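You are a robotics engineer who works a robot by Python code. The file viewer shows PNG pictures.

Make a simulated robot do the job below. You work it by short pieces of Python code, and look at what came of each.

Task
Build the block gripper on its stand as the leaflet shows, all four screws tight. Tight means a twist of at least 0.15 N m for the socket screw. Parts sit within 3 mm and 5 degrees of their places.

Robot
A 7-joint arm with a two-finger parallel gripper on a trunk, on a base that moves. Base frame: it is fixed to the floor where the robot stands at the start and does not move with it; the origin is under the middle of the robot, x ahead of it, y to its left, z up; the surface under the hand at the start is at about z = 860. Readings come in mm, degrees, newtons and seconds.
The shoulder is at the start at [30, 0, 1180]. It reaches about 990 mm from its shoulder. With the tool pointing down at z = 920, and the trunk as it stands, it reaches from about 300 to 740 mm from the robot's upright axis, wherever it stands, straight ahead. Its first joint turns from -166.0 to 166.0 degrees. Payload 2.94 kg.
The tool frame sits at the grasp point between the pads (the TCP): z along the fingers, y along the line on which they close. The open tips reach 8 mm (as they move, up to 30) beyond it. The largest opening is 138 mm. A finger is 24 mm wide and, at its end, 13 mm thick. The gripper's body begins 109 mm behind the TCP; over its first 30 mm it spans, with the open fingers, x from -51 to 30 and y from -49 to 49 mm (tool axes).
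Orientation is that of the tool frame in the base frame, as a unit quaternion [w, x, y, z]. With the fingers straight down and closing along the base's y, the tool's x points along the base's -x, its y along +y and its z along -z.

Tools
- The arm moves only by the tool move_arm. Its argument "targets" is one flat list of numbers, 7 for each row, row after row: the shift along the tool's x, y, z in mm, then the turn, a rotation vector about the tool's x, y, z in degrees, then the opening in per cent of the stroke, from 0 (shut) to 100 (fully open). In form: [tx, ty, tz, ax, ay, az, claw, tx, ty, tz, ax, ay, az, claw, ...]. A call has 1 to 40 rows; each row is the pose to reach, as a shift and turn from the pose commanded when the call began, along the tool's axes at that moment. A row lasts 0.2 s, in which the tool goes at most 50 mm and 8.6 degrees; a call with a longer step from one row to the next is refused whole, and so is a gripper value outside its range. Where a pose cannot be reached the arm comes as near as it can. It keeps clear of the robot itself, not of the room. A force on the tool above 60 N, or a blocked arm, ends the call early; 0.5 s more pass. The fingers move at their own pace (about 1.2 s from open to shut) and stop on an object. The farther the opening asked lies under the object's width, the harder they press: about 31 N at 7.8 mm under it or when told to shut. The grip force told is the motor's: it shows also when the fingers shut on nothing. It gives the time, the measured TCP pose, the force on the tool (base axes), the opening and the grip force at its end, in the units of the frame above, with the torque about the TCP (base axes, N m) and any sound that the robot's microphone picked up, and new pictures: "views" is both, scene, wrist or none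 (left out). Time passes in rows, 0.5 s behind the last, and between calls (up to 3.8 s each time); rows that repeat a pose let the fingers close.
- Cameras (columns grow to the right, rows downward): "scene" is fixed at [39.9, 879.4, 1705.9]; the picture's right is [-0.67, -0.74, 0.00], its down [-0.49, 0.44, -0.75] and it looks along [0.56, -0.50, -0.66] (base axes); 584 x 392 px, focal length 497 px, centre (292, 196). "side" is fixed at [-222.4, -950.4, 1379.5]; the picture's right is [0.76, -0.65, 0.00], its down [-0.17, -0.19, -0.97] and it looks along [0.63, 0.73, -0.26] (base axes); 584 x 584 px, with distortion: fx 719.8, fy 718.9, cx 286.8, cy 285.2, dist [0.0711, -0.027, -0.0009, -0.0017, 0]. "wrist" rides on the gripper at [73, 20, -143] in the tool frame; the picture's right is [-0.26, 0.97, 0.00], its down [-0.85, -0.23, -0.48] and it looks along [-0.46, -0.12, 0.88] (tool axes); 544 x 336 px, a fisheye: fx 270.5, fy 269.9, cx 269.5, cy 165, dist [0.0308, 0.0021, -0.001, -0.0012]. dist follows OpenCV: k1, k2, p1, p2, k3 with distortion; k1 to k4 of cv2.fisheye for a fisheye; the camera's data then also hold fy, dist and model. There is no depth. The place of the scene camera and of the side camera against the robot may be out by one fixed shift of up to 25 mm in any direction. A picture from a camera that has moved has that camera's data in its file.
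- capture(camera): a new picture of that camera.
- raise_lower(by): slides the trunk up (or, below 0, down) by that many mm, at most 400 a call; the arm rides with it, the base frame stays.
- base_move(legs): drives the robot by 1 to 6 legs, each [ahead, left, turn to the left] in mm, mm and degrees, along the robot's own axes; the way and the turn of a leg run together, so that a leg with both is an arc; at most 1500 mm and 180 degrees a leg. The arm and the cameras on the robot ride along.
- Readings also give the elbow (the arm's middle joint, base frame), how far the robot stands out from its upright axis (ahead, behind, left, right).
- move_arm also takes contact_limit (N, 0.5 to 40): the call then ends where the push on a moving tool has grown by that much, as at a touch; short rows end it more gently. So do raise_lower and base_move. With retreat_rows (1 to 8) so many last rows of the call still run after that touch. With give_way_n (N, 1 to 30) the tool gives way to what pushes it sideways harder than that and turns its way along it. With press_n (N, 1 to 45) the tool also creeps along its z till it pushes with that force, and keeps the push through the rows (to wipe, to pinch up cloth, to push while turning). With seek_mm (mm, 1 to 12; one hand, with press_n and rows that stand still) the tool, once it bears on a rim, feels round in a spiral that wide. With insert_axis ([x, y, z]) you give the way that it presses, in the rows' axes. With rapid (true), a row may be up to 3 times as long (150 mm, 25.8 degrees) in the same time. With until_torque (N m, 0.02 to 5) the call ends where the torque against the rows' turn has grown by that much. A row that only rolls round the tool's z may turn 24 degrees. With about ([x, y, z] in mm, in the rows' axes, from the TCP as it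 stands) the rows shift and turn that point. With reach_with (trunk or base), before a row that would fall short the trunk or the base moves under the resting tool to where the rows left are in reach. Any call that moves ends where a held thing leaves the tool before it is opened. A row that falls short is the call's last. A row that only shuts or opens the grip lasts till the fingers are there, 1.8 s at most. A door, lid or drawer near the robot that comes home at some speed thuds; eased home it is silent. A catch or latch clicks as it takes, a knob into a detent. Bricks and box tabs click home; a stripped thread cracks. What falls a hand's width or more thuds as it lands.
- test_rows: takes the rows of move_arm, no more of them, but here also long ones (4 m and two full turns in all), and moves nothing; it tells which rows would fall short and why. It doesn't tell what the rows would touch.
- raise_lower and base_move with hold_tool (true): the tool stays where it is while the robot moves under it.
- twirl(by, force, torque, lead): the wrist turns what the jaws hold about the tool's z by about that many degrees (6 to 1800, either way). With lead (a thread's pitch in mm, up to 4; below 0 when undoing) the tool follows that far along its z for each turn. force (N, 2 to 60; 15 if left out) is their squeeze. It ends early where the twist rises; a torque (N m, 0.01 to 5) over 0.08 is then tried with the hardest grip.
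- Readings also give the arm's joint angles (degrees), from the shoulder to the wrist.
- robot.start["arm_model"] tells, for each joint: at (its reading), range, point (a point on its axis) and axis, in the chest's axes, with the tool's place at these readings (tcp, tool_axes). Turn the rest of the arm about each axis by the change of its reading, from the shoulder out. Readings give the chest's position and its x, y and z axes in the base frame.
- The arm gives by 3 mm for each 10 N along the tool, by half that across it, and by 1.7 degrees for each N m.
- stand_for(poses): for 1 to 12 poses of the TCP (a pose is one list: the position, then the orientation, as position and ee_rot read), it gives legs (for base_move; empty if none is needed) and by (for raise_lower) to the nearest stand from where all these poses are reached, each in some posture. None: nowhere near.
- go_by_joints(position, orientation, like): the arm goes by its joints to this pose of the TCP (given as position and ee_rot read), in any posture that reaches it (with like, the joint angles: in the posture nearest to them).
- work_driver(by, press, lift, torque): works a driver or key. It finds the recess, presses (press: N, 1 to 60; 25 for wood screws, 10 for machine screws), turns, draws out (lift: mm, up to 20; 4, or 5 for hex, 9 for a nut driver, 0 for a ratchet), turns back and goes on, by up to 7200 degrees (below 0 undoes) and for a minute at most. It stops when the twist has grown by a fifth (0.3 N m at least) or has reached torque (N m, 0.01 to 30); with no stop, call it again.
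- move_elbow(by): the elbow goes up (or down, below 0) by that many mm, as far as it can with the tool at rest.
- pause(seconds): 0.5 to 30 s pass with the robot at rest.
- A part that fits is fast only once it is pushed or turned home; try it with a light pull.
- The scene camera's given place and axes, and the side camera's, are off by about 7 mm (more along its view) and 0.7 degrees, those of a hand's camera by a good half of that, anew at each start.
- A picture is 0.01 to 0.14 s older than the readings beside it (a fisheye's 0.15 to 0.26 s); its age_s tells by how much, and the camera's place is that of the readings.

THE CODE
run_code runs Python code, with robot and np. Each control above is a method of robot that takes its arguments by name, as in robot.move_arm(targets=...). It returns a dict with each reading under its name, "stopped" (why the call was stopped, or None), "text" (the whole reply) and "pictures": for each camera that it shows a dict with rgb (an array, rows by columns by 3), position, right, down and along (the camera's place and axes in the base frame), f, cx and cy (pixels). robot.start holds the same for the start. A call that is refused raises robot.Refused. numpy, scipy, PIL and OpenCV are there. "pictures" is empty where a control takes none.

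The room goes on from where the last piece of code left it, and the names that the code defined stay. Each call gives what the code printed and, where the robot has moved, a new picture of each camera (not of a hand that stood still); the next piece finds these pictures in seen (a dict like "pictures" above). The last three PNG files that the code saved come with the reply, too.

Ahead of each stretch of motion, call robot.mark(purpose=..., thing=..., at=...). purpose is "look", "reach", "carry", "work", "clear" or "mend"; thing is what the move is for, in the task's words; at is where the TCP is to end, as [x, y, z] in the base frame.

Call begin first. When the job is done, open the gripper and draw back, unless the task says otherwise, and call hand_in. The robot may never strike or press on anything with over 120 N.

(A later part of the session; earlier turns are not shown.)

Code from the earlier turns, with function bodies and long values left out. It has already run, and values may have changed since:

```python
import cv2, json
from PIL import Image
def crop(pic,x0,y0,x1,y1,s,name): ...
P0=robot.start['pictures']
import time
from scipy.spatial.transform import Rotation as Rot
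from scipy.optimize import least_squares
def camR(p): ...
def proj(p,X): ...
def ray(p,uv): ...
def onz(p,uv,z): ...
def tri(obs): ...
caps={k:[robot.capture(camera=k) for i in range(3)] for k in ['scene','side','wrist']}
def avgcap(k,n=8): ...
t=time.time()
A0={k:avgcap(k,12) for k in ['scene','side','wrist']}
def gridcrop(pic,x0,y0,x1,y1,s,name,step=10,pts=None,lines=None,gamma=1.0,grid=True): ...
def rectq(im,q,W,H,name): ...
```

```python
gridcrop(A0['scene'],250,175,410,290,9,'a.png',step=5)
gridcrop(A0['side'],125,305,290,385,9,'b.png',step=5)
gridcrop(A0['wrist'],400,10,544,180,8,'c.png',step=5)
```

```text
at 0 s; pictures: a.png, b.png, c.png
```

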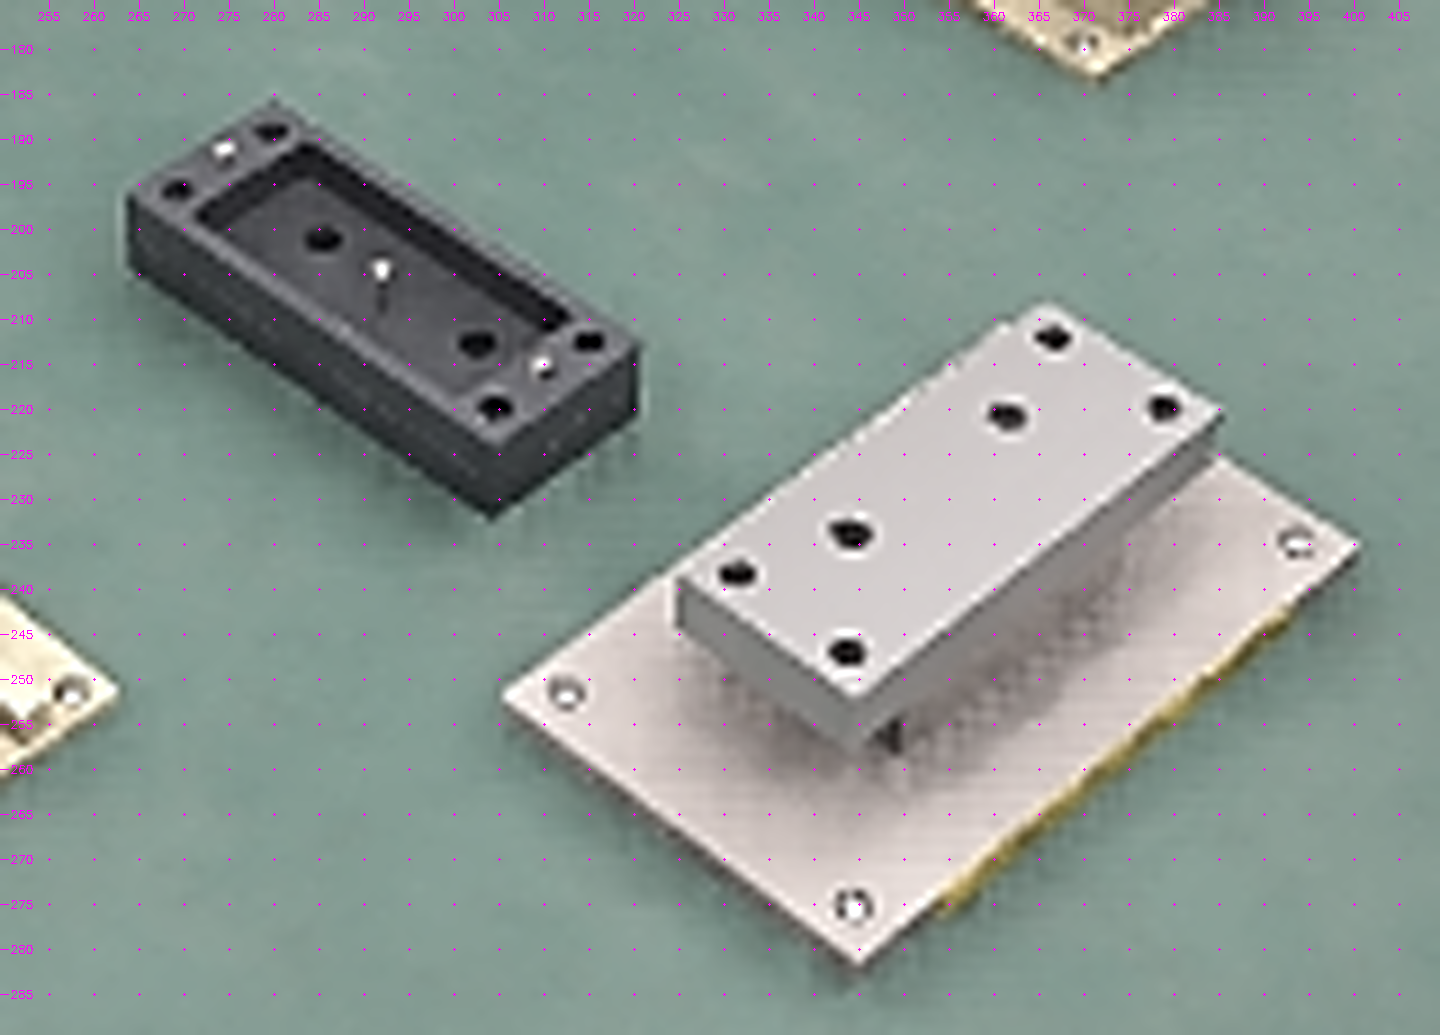

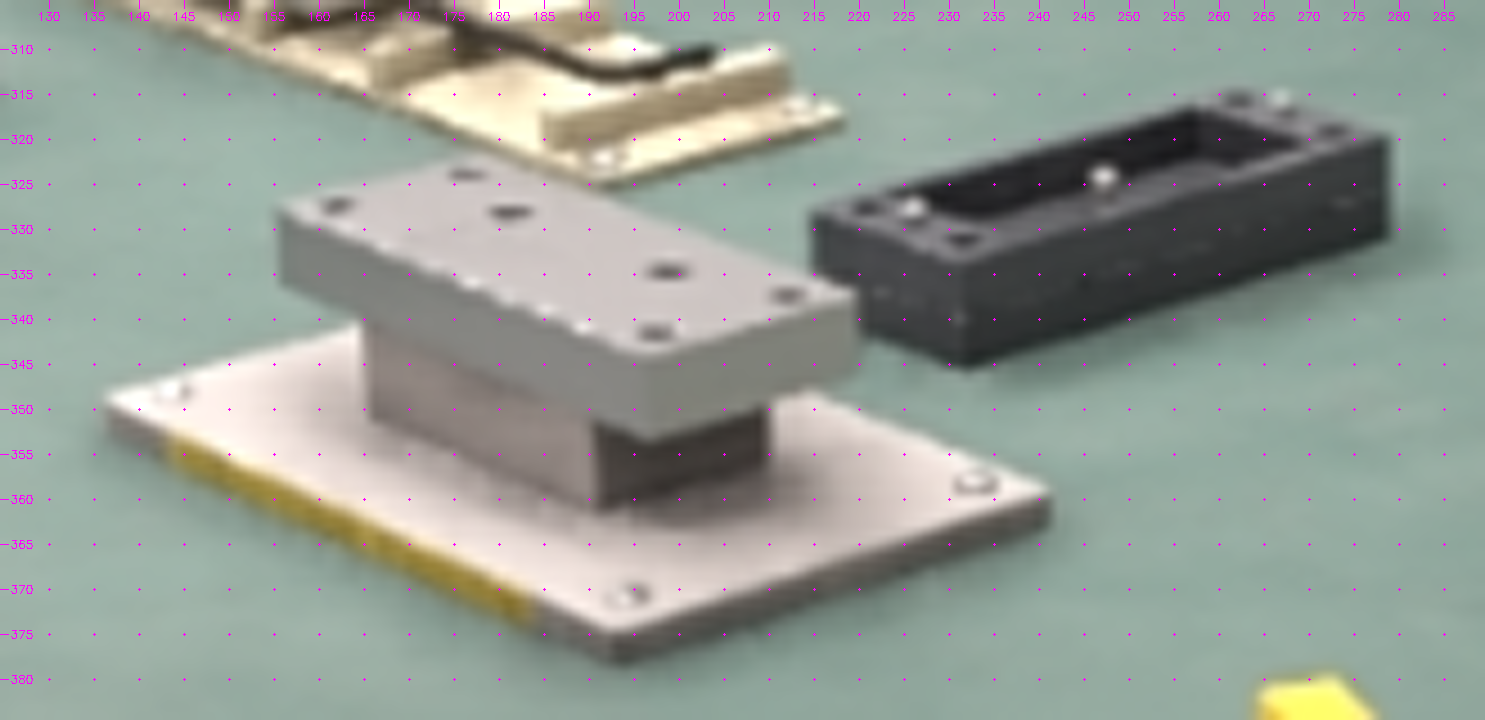

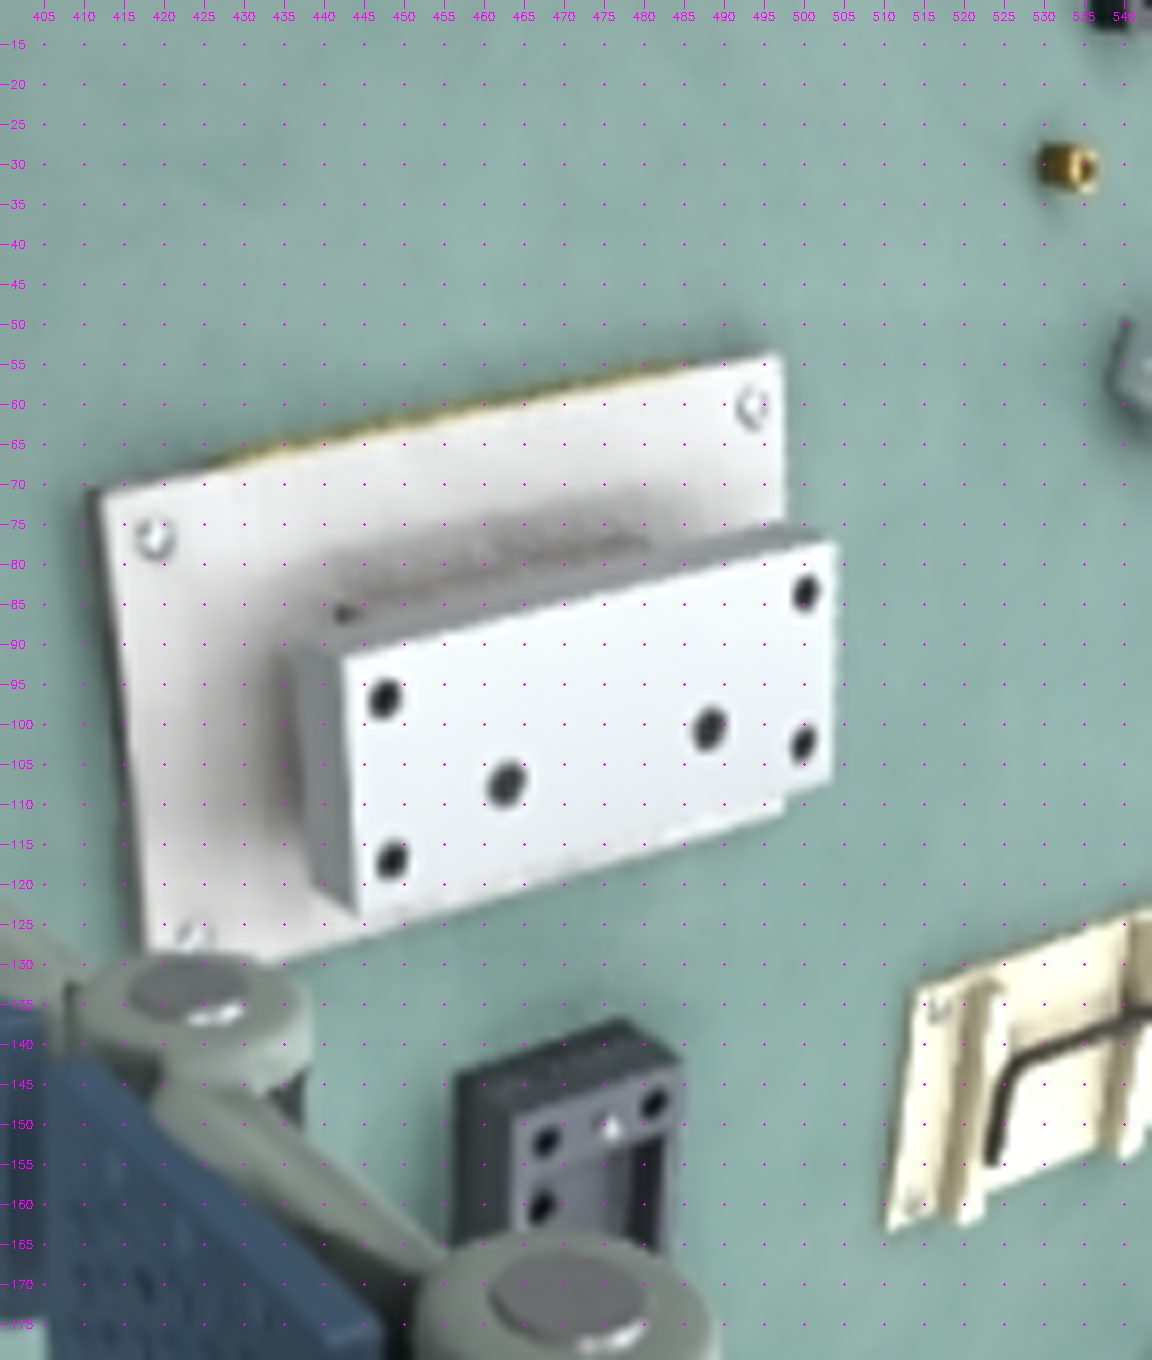

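```python
gridcrop(A0['scene'],335,105,475,230,10,'a.png',step=5)
gridcrop(A0['side'],290,325,445,425,9,'b.png',step=5)
gridcrop(A0['wrist'],210,165,385,275,8,'c.png',step=5)
```

```text
at 0 s; pictures: a.png, b.png, c.png
```

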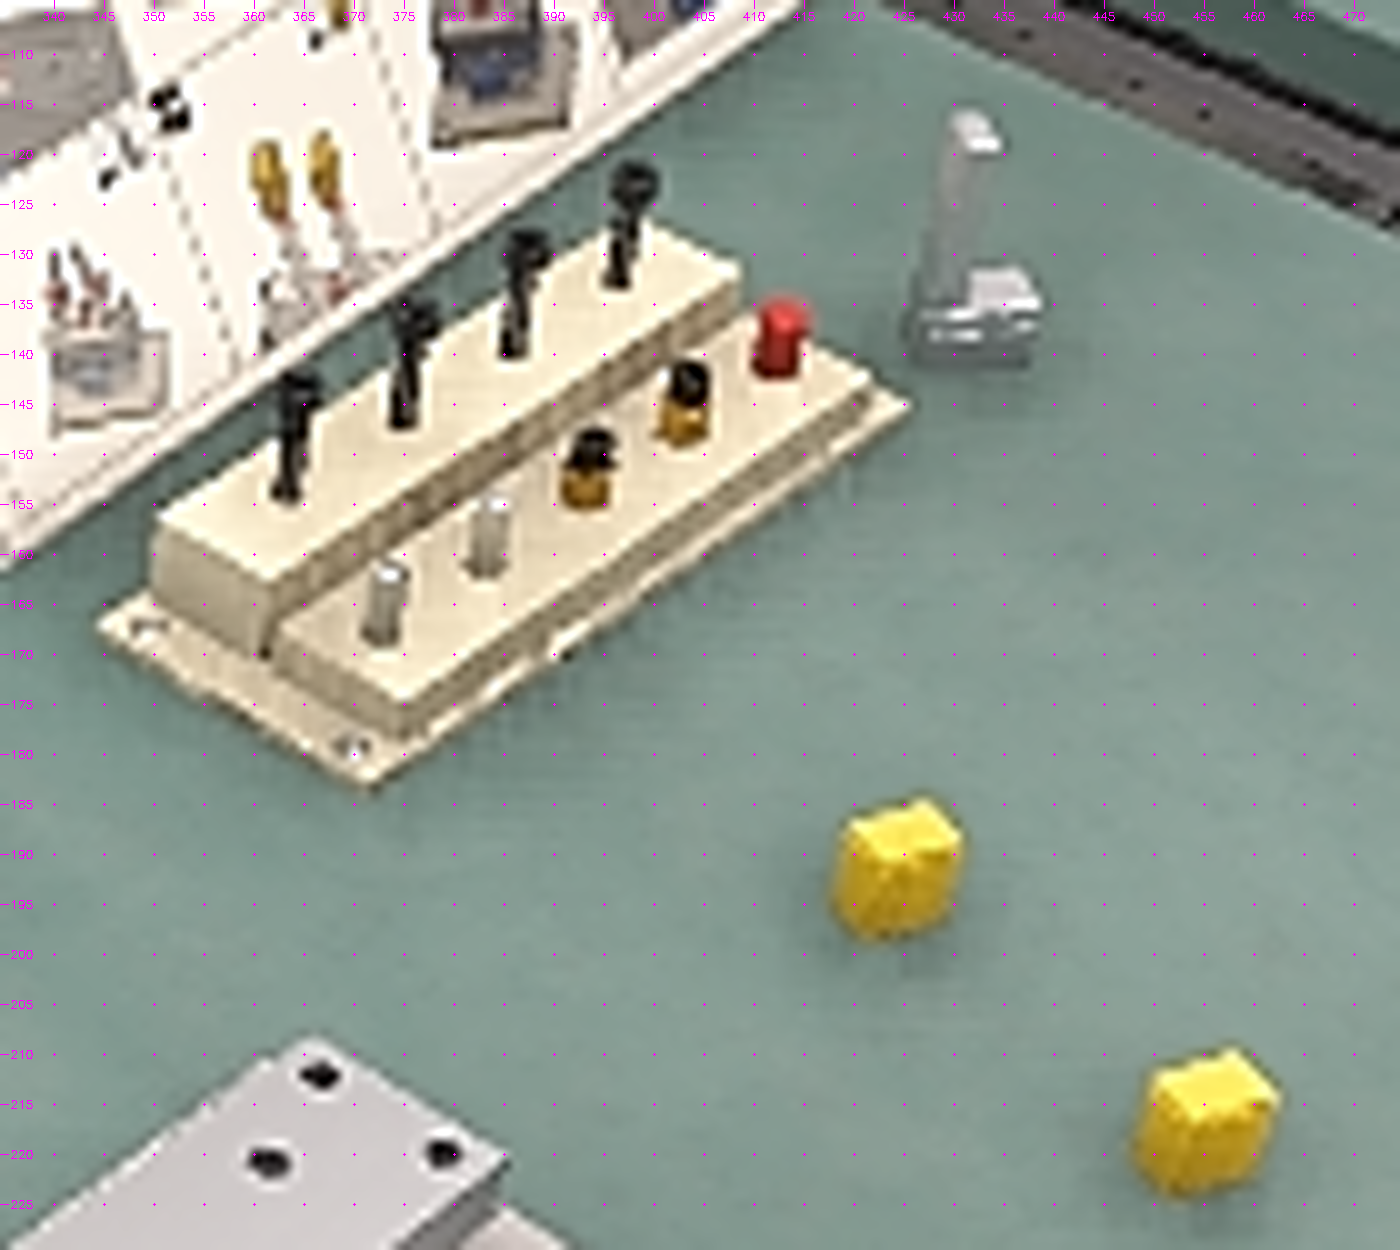

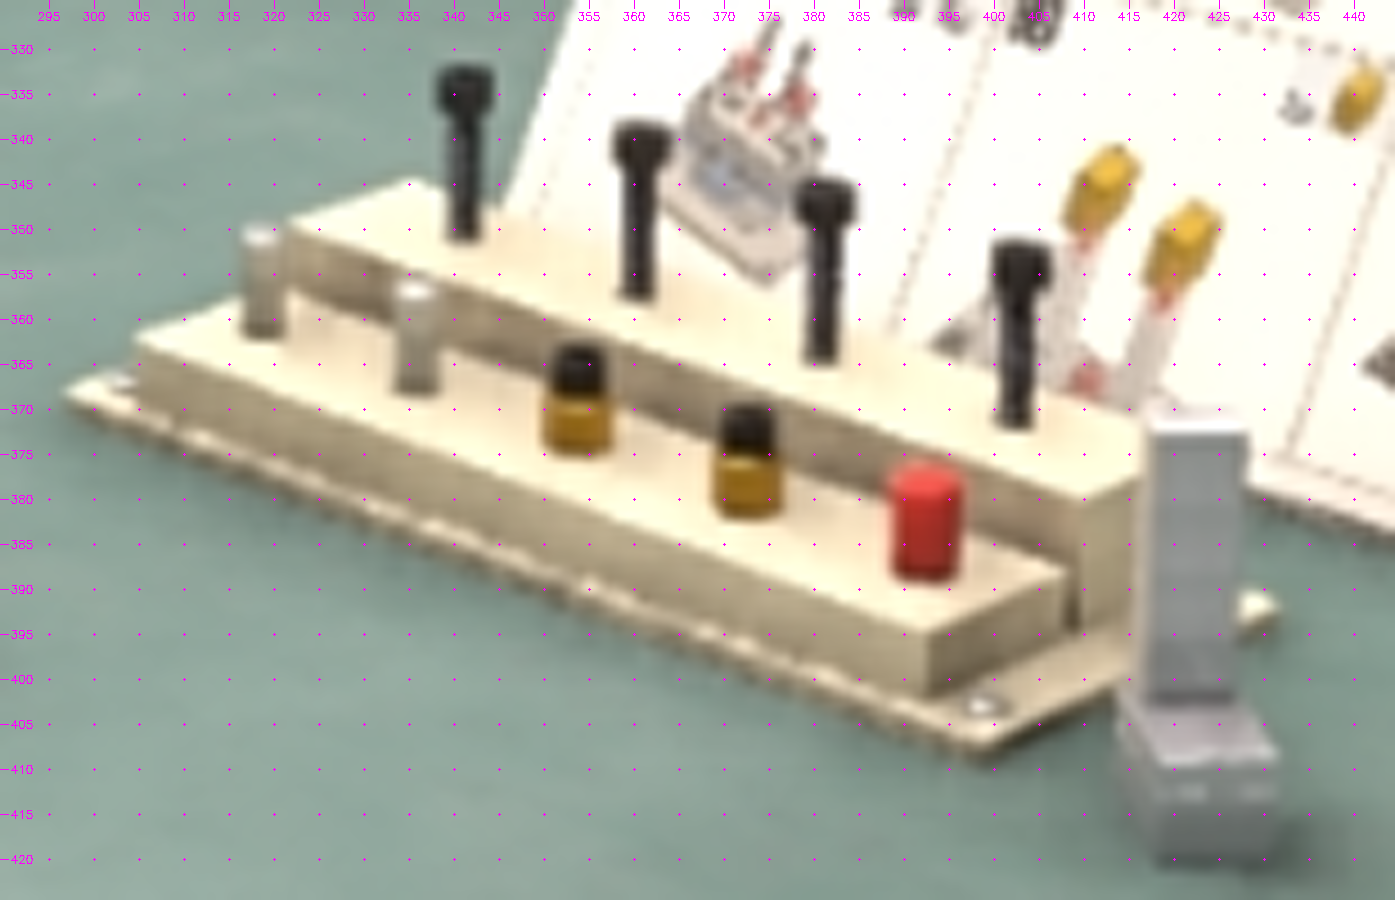

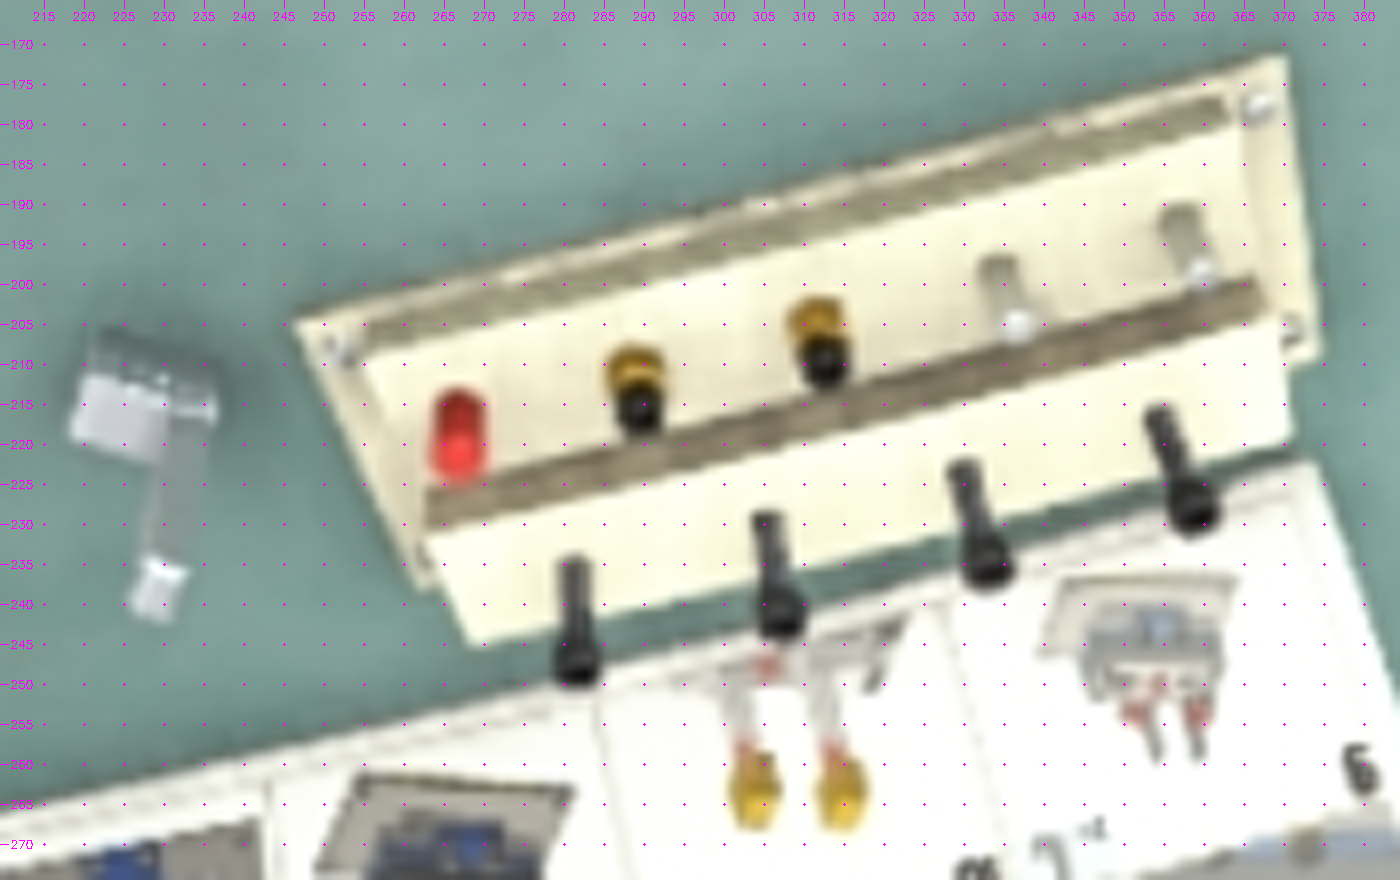

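```python
gridcrop(A0['scene'],80,205,270,340,8,'a.png',step=5)
gridcrop(A0['scene'],205,285,340,392,10,'b.png',step=5)
gridcrop(A0['side'],30,270,260,352,7,'c.png',step=5)
```

```text
at 0 s; pictures: a.png, b.png, c.png
```

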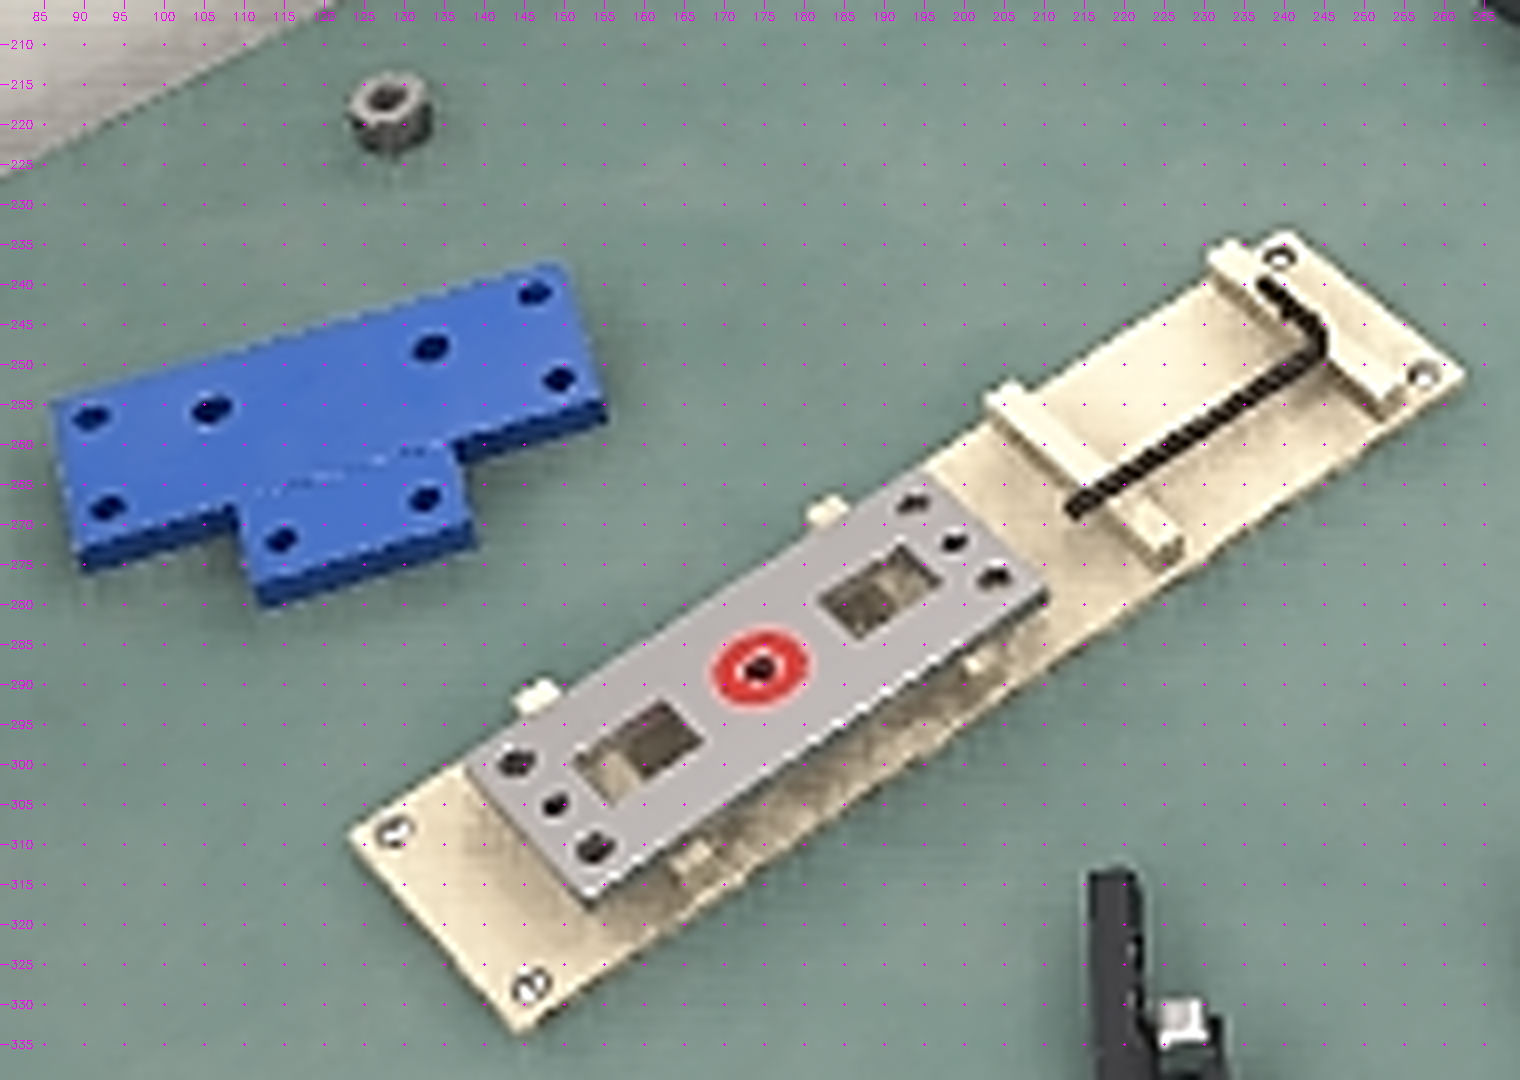

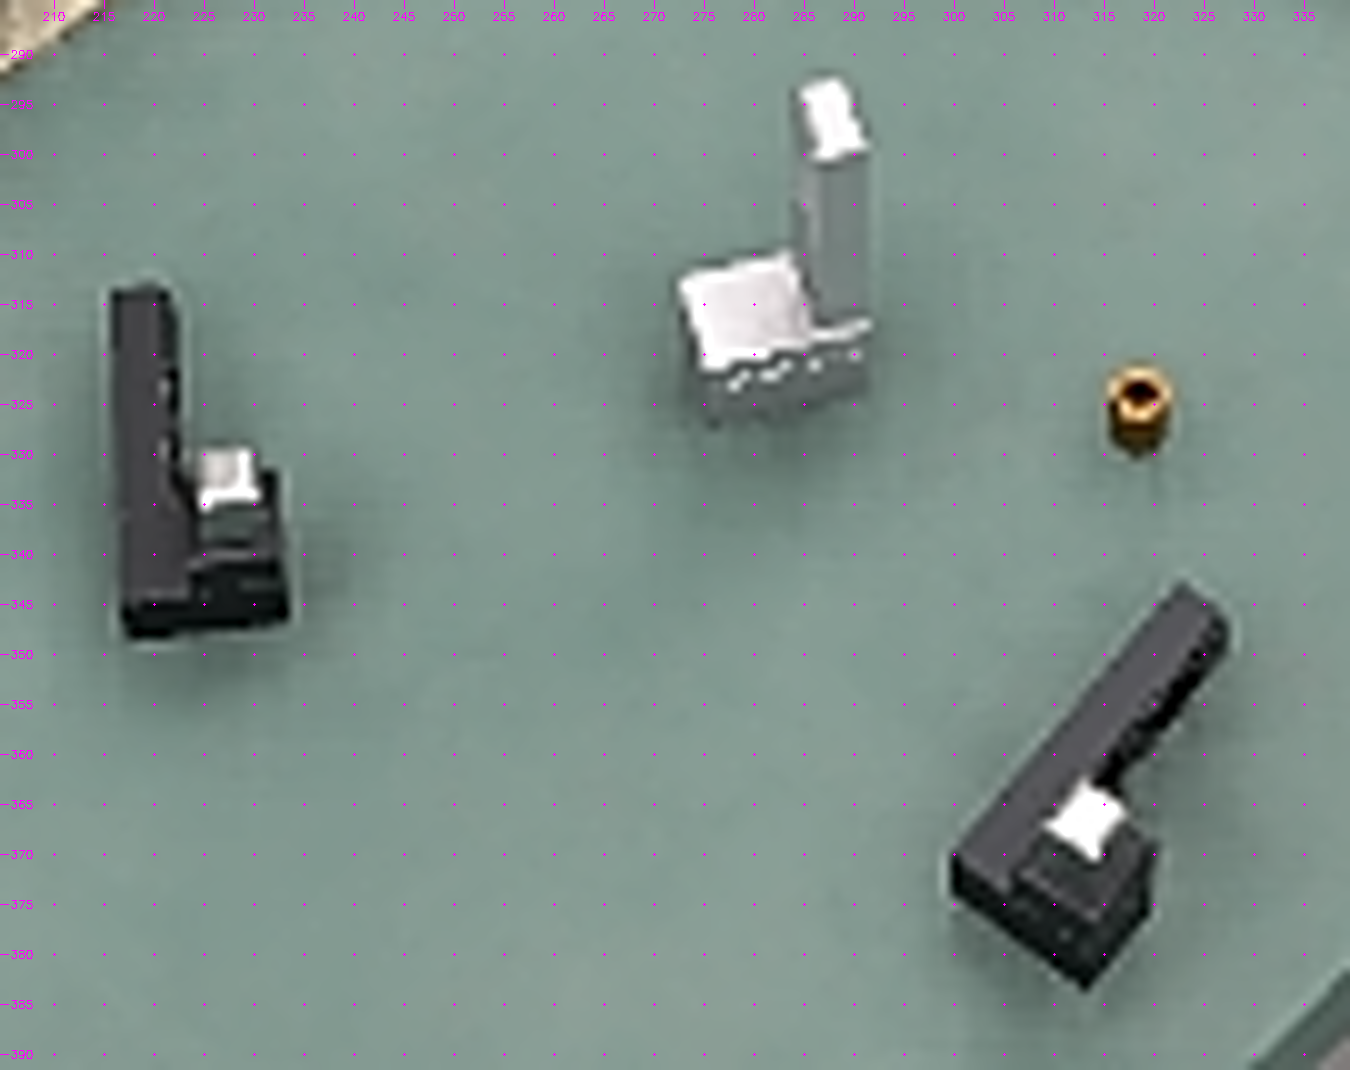

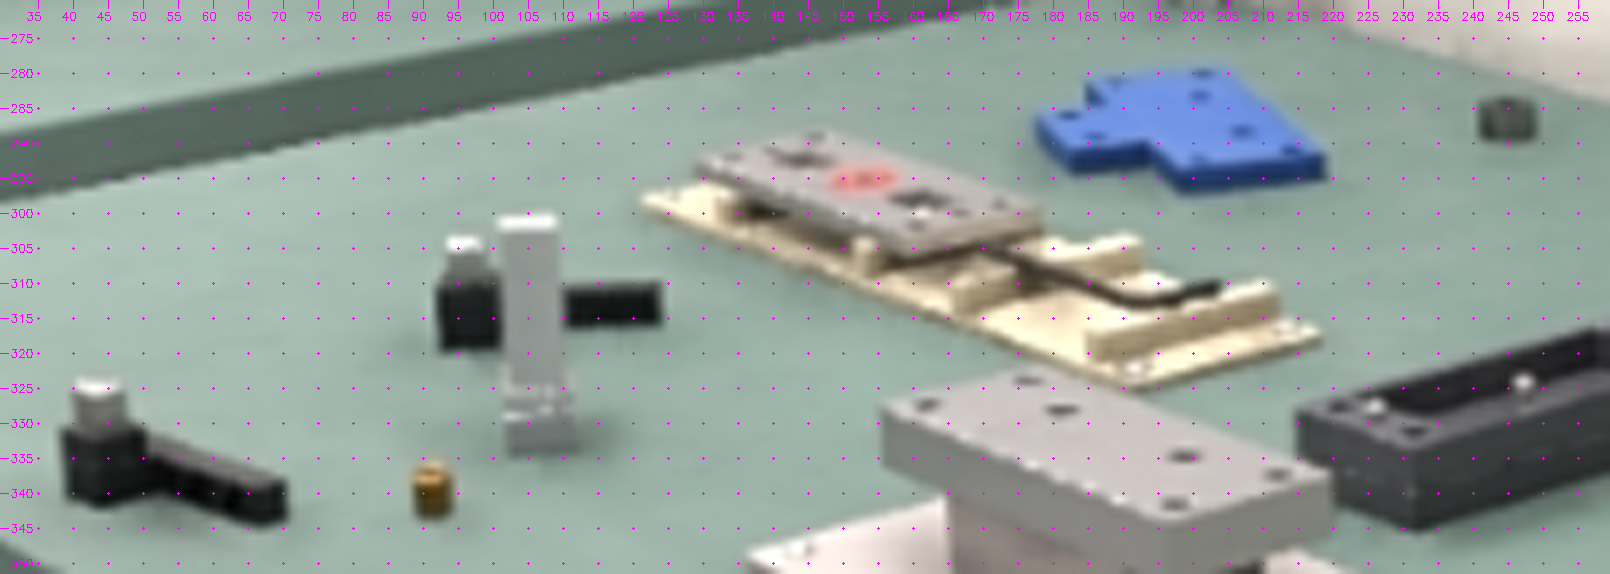

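```python
VIEWS={'scene':A0['scene'],'side':A0['side'],'w0':A0['wrist']}
def blob(p,uv,r=4,dark=True,it=3):
    g=(p['rgbf'] if 'rgbf' in p else p['rgb'].astype(np.float32)).mean(2)
    u,v=uv
    for _ in range(it):
        x0,y0=int(round(u))-r-1,int(round(v))-r-1
        w=g[max(y0,0):y0+2*r+3,max(x0,0):x0+2*r+3]; yy,xx=np.mgrid[max(y0,0):max(y0,0)+w.shape[0],max(x0,0):max(x0,0)+w.shape[1]]
        d=np.hypot(xx-u,yy-v); ring=(d>r-0.8)&(d<=r+0.8); bg=np.median(w[ring])
        a=(bg-w) if dark else (w-bg); a=a*(d<=r); a=np.clip(a-0.25*a.max(),0,None)
        u,v=(a*xx).sum()/a.sum(),(a*yy).sum()/a.sum()
    return (float(u),float(v))
OBS={}
def add(name,view,uv,sig=0.5,b=None,dark=True):
    if b: uv=blob(VIEWS[view],uv,b,dark)
    OBS.setdefault(name,{})[view]=(np.array(uv,float),sig)
for n,a,b,c in [('sFR',(366.6,212),(212,337.3),(448.5,117)),('sNR',(378.9,219.9),(197.4,341.6),(447.6,96.8)),('sFL',(331.5,238.3),(176.5,324),(499.9,102.5)),
  ('sNL',(343.7,247),(162,327.3),(500.2,83.6)),('sPR',(361.5,220.8),(198.7,334.7),(462.7,107.5)),('sPL',(344.1,233.9),(181.2,328.2),(488.2,100.6))]:
    add(n,'scene',a,0.25,3); add(n,'side',b,0.3); add(n,'w0',c,0.2,3)
def add3(n,a,b=None,c=None,sig=0.5):
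    for v,uv in zip(['scene','side','w0'],[a,b,c]):
        if uv is not None: add(n,v,uv,sig)
add3('bNL',(345,281.3),(136,348.8),(497,53.7)); add3('bNR',(400.8,235),(193.3,374.6),(412,71)); add3('bFL',(305.2,251.8),None,None)
add3('tNL',(344.6,252),(155.3,327.6),(504,77.2)); add3('tNR',(385.6,220.4),(196.6,343.8),(442.3,91.6)); add3('tFR',(365.7,207.8),(220,337),(444.2,124))
add3('hNR',(315,212.5),(231.5,331.2),(467.8,152.2)); add3('hNL',(304.6,219.8),(220.7,327.7),(481.3,147.5)); add3('hFR',(279.7,189.2),(272.6,319.2)); add3('hFL',(269.2,195.6),(262.2,315.6))
add3('hpinN',(309.7,215),(226,327.6),(476,150.3)); add3('hpinF',(274.5,191),(266.8,315.4)); add3('hshaft',(292,204.4),(247.2,324.1))
add3('pin1',(373.6,161.9),(318.3,350.6),(359.8,198.8)); add3('pin2',(383.9,155),(335.6,356.7),(336.6,205))
add3('fit1',(394.2,148.8),(354,363.6),(312.8,210.3),0.7); add3('fit2',(403.6,142.1),(372.8,370.4),(289.5,216.2),0.7); add3('knob',(413.2,136.2),(392.4,377.8),(266.7,221.6))
add3('scr1',(364.4,143),(341.2,332.8),(358.7,228.4),0.7); add3('scr2',(376.4,136.3),(360.8,339),(333,235.3),0.7); add3('scr3',(387.4,129.1),(381.3,345.4),(307.2,241.5),0.7); add3('scr4',(398.2,122.4),(403.1,352.3),(281.7,247.6),0.7)
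add3('rkNL',(371.6,183.2),(296.6,368),(370.2,171.4)); add3('rkNR',(425.6,145),(399,407.3),(246.1,204.6))
add3('rkTNL',(375,174.6),(304.3,362),None); add3('rkTNR',(421.6,142.2),(392.8,394.6),(255.6,209)); add3('rkUNL',(361.3,162.6),(321.4,349.2),(368,203.5));add3('rkUNR',(408.6,131.7),(410,380),(262.7,231.5))
add3('fingR',(432.2,117.8),(422.5,371.3),(229.3,238.2)); add3('fingL',(287.8,296.4),(104.8,301.3))
add3('pad1',(425,187.7),(270.8,382),(328,126.6),0.8); add3('pad2',(456,213.2),(214.3,395),(328.7,59),0.8)
add3('bush',(318.5,324),(91.3,336.8),(534.8,30.5)); add3('pinion',(128,216.9),(245,284.7),(536.5,212),0.7)
add3('postA',(313.2,366.4),(43.6,324.8)); add3('postB',(227.3,332.2),(95.8,304.3))
add3('cvC',(174.4,288.1),(153,295.1)); add3('cvNR',(203.8,276.6),(160.5,301.8)); add3('cvFR',(193.6,267.3),(172.3,298.8)); add3('cvNL',(153.7,310.5),(134.3,292)); add3('cvFL',(144,299.9),(146.2,289.1))
add3('plFR',(146.2,241.2),(214,291.2)); add3('plNR',(149.3,251.9),(201,292.3)); add3('plFL',(90.9,256.7),(201.5,280.1)); add3('plNL',(92.8,267.9),(189,281.2))
add3('plPR',(133.3,247.8),(207,288.3)); add3('plPL',(106,255.7),(201,283.2)); add3('plTR',(132.6,266.8),(186,289.1)); add3('plTL',(114.6,271.9),(182.4,286))
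add3('keyS',(237.2,239.7),(203.8,310.5),(523.4,155)); add3('keyB',(245,247.3),(193,312.6),(526.5,142.3),1.0)
add3('ktNR',(262.8,251.2),(191.5,324.8),(513.7,133)); add3('ktFR',(240.3,233.2),(218.6,317.8),(510.6,163.4)); add3('ktNL',(144.7,333.5),(121,298.2))
CAL={'scene':np.zeros(6),'side':np.zeros(6),'wrist':np.zeros(6)}
def kind(p): return {'fisheye':'wrist','radial':'side'}.get(p.get('model'),'scene')
def corr(p,c=None):
    if c is None: c=CAL[kind(p)]
    q=dict(p); R=camR(p)
    q['position']=p['position']+c[:3]@R
    R2=Rot.from_rotvec(np.radians(c[3:])).as_matrix().T@R
    q['right'],q['down'],q['along']=R2; return q
PTS={}
def BA(verbose=True,zprior={}):
    names=[n for n in OBS if len(OBS[n])>=2]
    X0=np.array([PTS[n] if n in PTS else tri([(corr(VIEWS[v]),o[0]) for v,o in OBS[n].items()])[0] for n in names])
    byv={}
    for i,n in enumerate(names):
        for v,(uv,s) in OBS[n].items(): byv.setdefault(v,[]).append((i,uv,s))
    byv={v:(np.array([a[0] for a in l]),np.array([a[1] for a in l]),np.array([a[2] for a in l])) for v,l in byv.items()}
    ks=['scene','side','wrist']; wv=[v for v in byv if kind(VIEWS[v])=='wrist']
    def f(x,ret=False):
        cal={k:x[6*i:6*i+6] for i,k in enumerate(ks)}; dv=x[18:18+6*len(wv)].reshape(-1,6); X=x[18+6*len(wv):].reshape(-1,3); r=[]; out={}
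        for v,(idx,uv,s) in byv.items():
            c=cal[kind(VIEWS[v])]
            if v in wv: c=c+dv[wv.index(v)]
            e=proj(corr(VIEWS[v],c),X[idx])-uv; out[v]=e; r.append((e/s[:,None]).ravel())
        r+= [cal['scene']/[15,15,15,.6,.6,.6],cal['side']/[15,15,15,.6,.6,.6],cal['wrist']/[2.5,2.5,3,.35,.35,.35],(dv/[.3,.3,.3,.05,.05,.05]).ravel()]
        r.append(np.array([(X[names.index(n)][2]-z)/s for n,(z,s) in zprior.items()]))
        return out if ret else np.concatenate(r)
    x0=np.concatenate([CAL[k] for k in ks]+[np.zeros(6*len(wv)),X0.ravel()])
    s=least_squares(f,x0,loss='soft_l1',f_scale=2.0,x_scale='jac')
    for i,k in enumerate(ks): CAL[k]=s.x[6*i:6*i+6].copy()
    X=s.x[18+6*len(wv):].reshape(-1,3)
    for n,x in zip(names,X): PTS[n]=x
    out=f(s.x,True)
    cov=np.linalg.inv(s.jac.T@s.jac); sd=np.sqrt(np.diag(cov))
    for i,k in enumerate(ks): print(k,CAL[k],'sd',sd[6*i:6*i+6])
    for v in out:
        e=np.linalg.norm(out[v],axis=1); print(v,len(e),'rms %.2f'%np.sqrt((e**2).mean()),[(names[byv[v][0][i]],round(e[i],1)) for i in np.where(e>1.0)[0]], s.x[18+6*wv.index(v):24+6*wv.index(v)] if v in wv else '')
    if verbose:
        for n in names: print(n,PTS[n].round(1),end=' | ')
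BA()
```

```text
scene [-12.85 -10.37   7.59   0.05  -0.03  -0.24] sd [ 8.07  7.49 10.46  0.32  0.3   0.28]
side [23.53  3.92 -0.65  0.36  0.02  0.33] sd [ 6.33  6.61 11.09  0.28  0.28  0.29]
wrist [ 0.12 -0.78 -0.65 -0.13 -0.15 -0.02] sd [2.45 2.5  2.95 0.29 0.27 0.26]
scene 59 rms 0.19 [] 
side 59 rms 0.25 [] 
w0 37 rms 0.30 [] [ 0.   -0.01 -0.01 -0.   -0.   -0.  ]
sFR [578.4 178.3 911.3] | sNR [542.  176.6 911. ] | sFL [572.5 301.3 911.8] | sNL [536.2 299.7 911.9] | sPR [566.7 209.2 911.5] | sPL [564.  269.9 911.5] | bNL [492.6 336.4 865. ] | bNR [501.7 135.3 863.8] | tNL [525.2 308.9 911.9] | tNR [531.3 165.6 911.1] | tFR [589.8 168.7 911.5] | hNR [678.3 249.4 884.6] | hNL [676.  285.9 884.6] | hFR [801.  256.9 885. ] | hFL [799.4 293.3 885.6] | hpinN [677.  268.2 888.6] | hpinF [799.3 275.6 890.4] | hshaft [738.1 270.8 883.3] | pin1 [708.    3.3 898.7] | pin2 [710.4 -42.1 897.9] | fit1 [712.2 -88.3 896.1] | fit2 [ 714.6 -133.8  895.5] | knob [ 716.3 -179.4  894.6] | scr1 [756.3 -10.2 927.5] | scr2 [758.3 -60.9 927. ] | scr3 [ 760.7 -111.4  926.6] | scr4 [ 763.3 -162.1  926.2] | rkNL [680.3  37.6 859.7] | rkNR [ 692.4 -216.6  857.9] | rkTNL [685.3  19.7 876. ] | rkTNR [ 696.8 -197.6  874. ] | rkUNL [733.3  21.4 890. ] | rkUNR [ 745.  -195.9  888.1] | fingR [ 710.  -250.1  929.6] | fingL [504.6 490.2 934.5] | pad1 [559.2 -30.9 882.9] | pad2 [451.   -9.  881.9] | bush [450.8 456.4 869.9] | pinion [977.7 592.3 872.4] | postA [381.3 538.2 894.2] | postB [540.4 611.3 895. ] | cvC [705.8 627.1 884.5] | cvNR [690.8 564.1 883.4] | cvFR [726.5 566.2 884.1] | cvNL [685.3 687.6 884.1] | cvFL [721.1 689.2 884.9] | plFR [877.8 599.2 870.3] | plNR [843.  610.8 870.8] | plFL [915.9 716.2 872.4] | plNL [881.2 727.6 873.1] | plPR [877.4 632.1 871.9] | plPL [896.4 689.6 872. ] | plTR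 [827.4 660.7 872.2] | plTL [839.7 697.1 872.3] | keyS [736.6 441.9 877.6] | keyB [704.7 443.5 878.2] | ktNR [680.8 411.3 860.4] | ktFR [761.6 415.4 861.3] | ktNL [664.7 723.6 863.5] |
at 0 s; pictures: none, as the robot has not moved
```

```python
S,D,W=[corr(VIEWS[v]) for v in ['scene','side','w0']]
for uv in [(556,166),(450,275),(333,391)]: print('scene front edge',onz(S,uv,858))
for uv in [(362,533),(200,441),(0,343)]: print('side front edge',onz(D,uv,858))
for uv in [(96,94),(200,44),(330,2)]: print('wrist front edge',onz(W,uv,858))
for uv in [(0,285),(150,200),(290,125)]: print('scene back edge',onz(S,uv,858))
for uv in [(0,290),(50,391)]: print('scene left edge',onz(S,uv,858))
print('leaflet',onz(S,(335,161),858),onz(S,(416,104),858),tri([(S,(297,57)),(D,(390.5,219.5))]))
for uv in [(31,400),(31,440),(5,372),(25,447)]:
    d=ray(D,uv)[0]; print(uv,[ (D['position']+d*(y-D['position'][1])/d[1]).round() for y in (-283,-150,-100,0)])
gridcrop(A0['side'],0,0,584,584,2.2,'a.png',step=40,gamma=0.8)
gridcrop(A0['scene'],400,0,584,392,3.5,'b.png',step=20,gamma=0.7)
Q0=[0,0,1,0]
for n,p in [('pinion',[978,592,890]),('plate',[887,660,890]),('housing',[738,271,900]),('cover',[706,627,900]),('scr4',[763,-162,945]),('stand',[557,239,1000])]:
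    r=robot.stand_for(poses=[p+Q0]); print(n,r)
```

```text
scene front edge [ 388.24 -408.34  858.  ]
scene front edge [354.92 145.93 858.  ]
scene front edge [337.2  529.62 858.  ]
side front edge [ 374.09 -430.69  858.  ]
side front edge [362.48 -94.99 858.  ]
side front edge [301.77 586.6  858.  ]
wrist front edge [ 387.88 -417.96  858.  ]
wrist front edge [ 376.78 -195.9   858.  ]
wrist front edge [365.82  17.24 858.  ]
scene back edge [983.04 895.37 858.  ]
scene back edge [1014.2  514.5  858. ]
scene back edge [1038.15   11.55  858.  ]
scene left edge [969.04 899.89 858.  ]
scene left edge [674.41 908.87 858.  ]
leaflet [815.11  38.98 858.  ] [ 856.68 -384.27  858.  ] (array([ 964.14,   52.55, 1123.15]), [0.006694633693146622, 0.008005983626629154])
(31, 400) [array([  42., -283., 1082.]), array([  90., -150., 1025.]), array([ 108., -100., 1003.]), array([144.,   0., 960.])]
(31, 440) [array([  38., -283., 1039.]), array([  85., -150.,  974.]), array([ 103., -100.,  949.]), array([139.,   0., 900.])]
(5, 372) [array([  20., -283., 1118.]), array([  63., -150., 1067.]), array([  80., -100., 1049.]), array([ 113.,    0., 1011.])]
(25, 447) [array([  31., -283., 1034.]), array([  77., -150.,  967.]), array([  95., -100.,  942.]), array([129.,   0., 892.])]
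pinion {'stopped': None, 'text': 'legs: [[450.0, 450.0, 0.0], [0.0, 0.0, 60.0]]\nby: -300.0', 'legs': [[450.0, 450.0, 0.0], [0.0, 0.0, 60.0]], 'by': -300.0, 'pictures': {}}
plate {'stopped': None, 'text': 'legs: [[375.0, 450.0, 0.0], [0.0, 0.0, 15.0]]\nby: -300.0', 'legs': [[375.0, 450.0, 0.0], [0.0, 0.0, 15.0]], 'by': -300.0, 'pictures': {}}
housing {'stopped': None, 'text': 'legs: [[150.0, 150.0, 0.0]]\nby: 0.0', 'legs': [[150.0, 150.0, 0.0]], 'by': 0.0, 'pictures': {}}
cover {'stopped': None, 'text': 'legs: [[225.0, 300.0, 0.0]]\nby: 0.0', 'legs': [[225.0, 300.0, 0.0]], 'by': 0.0, 'pictures': {}}
scr4 {'stopped': None, 'text': 'legs: [[225.0, 0.0, 0.0]]\nby: 0.0', 'legs': [[225.0, 0.0, 0.0]], 'by': 0.0, 'pictures': {}}
stand {'stopped': None, 'text': 'legs: [[75.0, 0.0, 0.0]]\nby: 0.0', 'legs': [[75.0, 0.0, 0.0]], 'by': 0.0, 'pictures': {}}
at 0 s; pictures: scene, wrist, side, a.png, b.png
```

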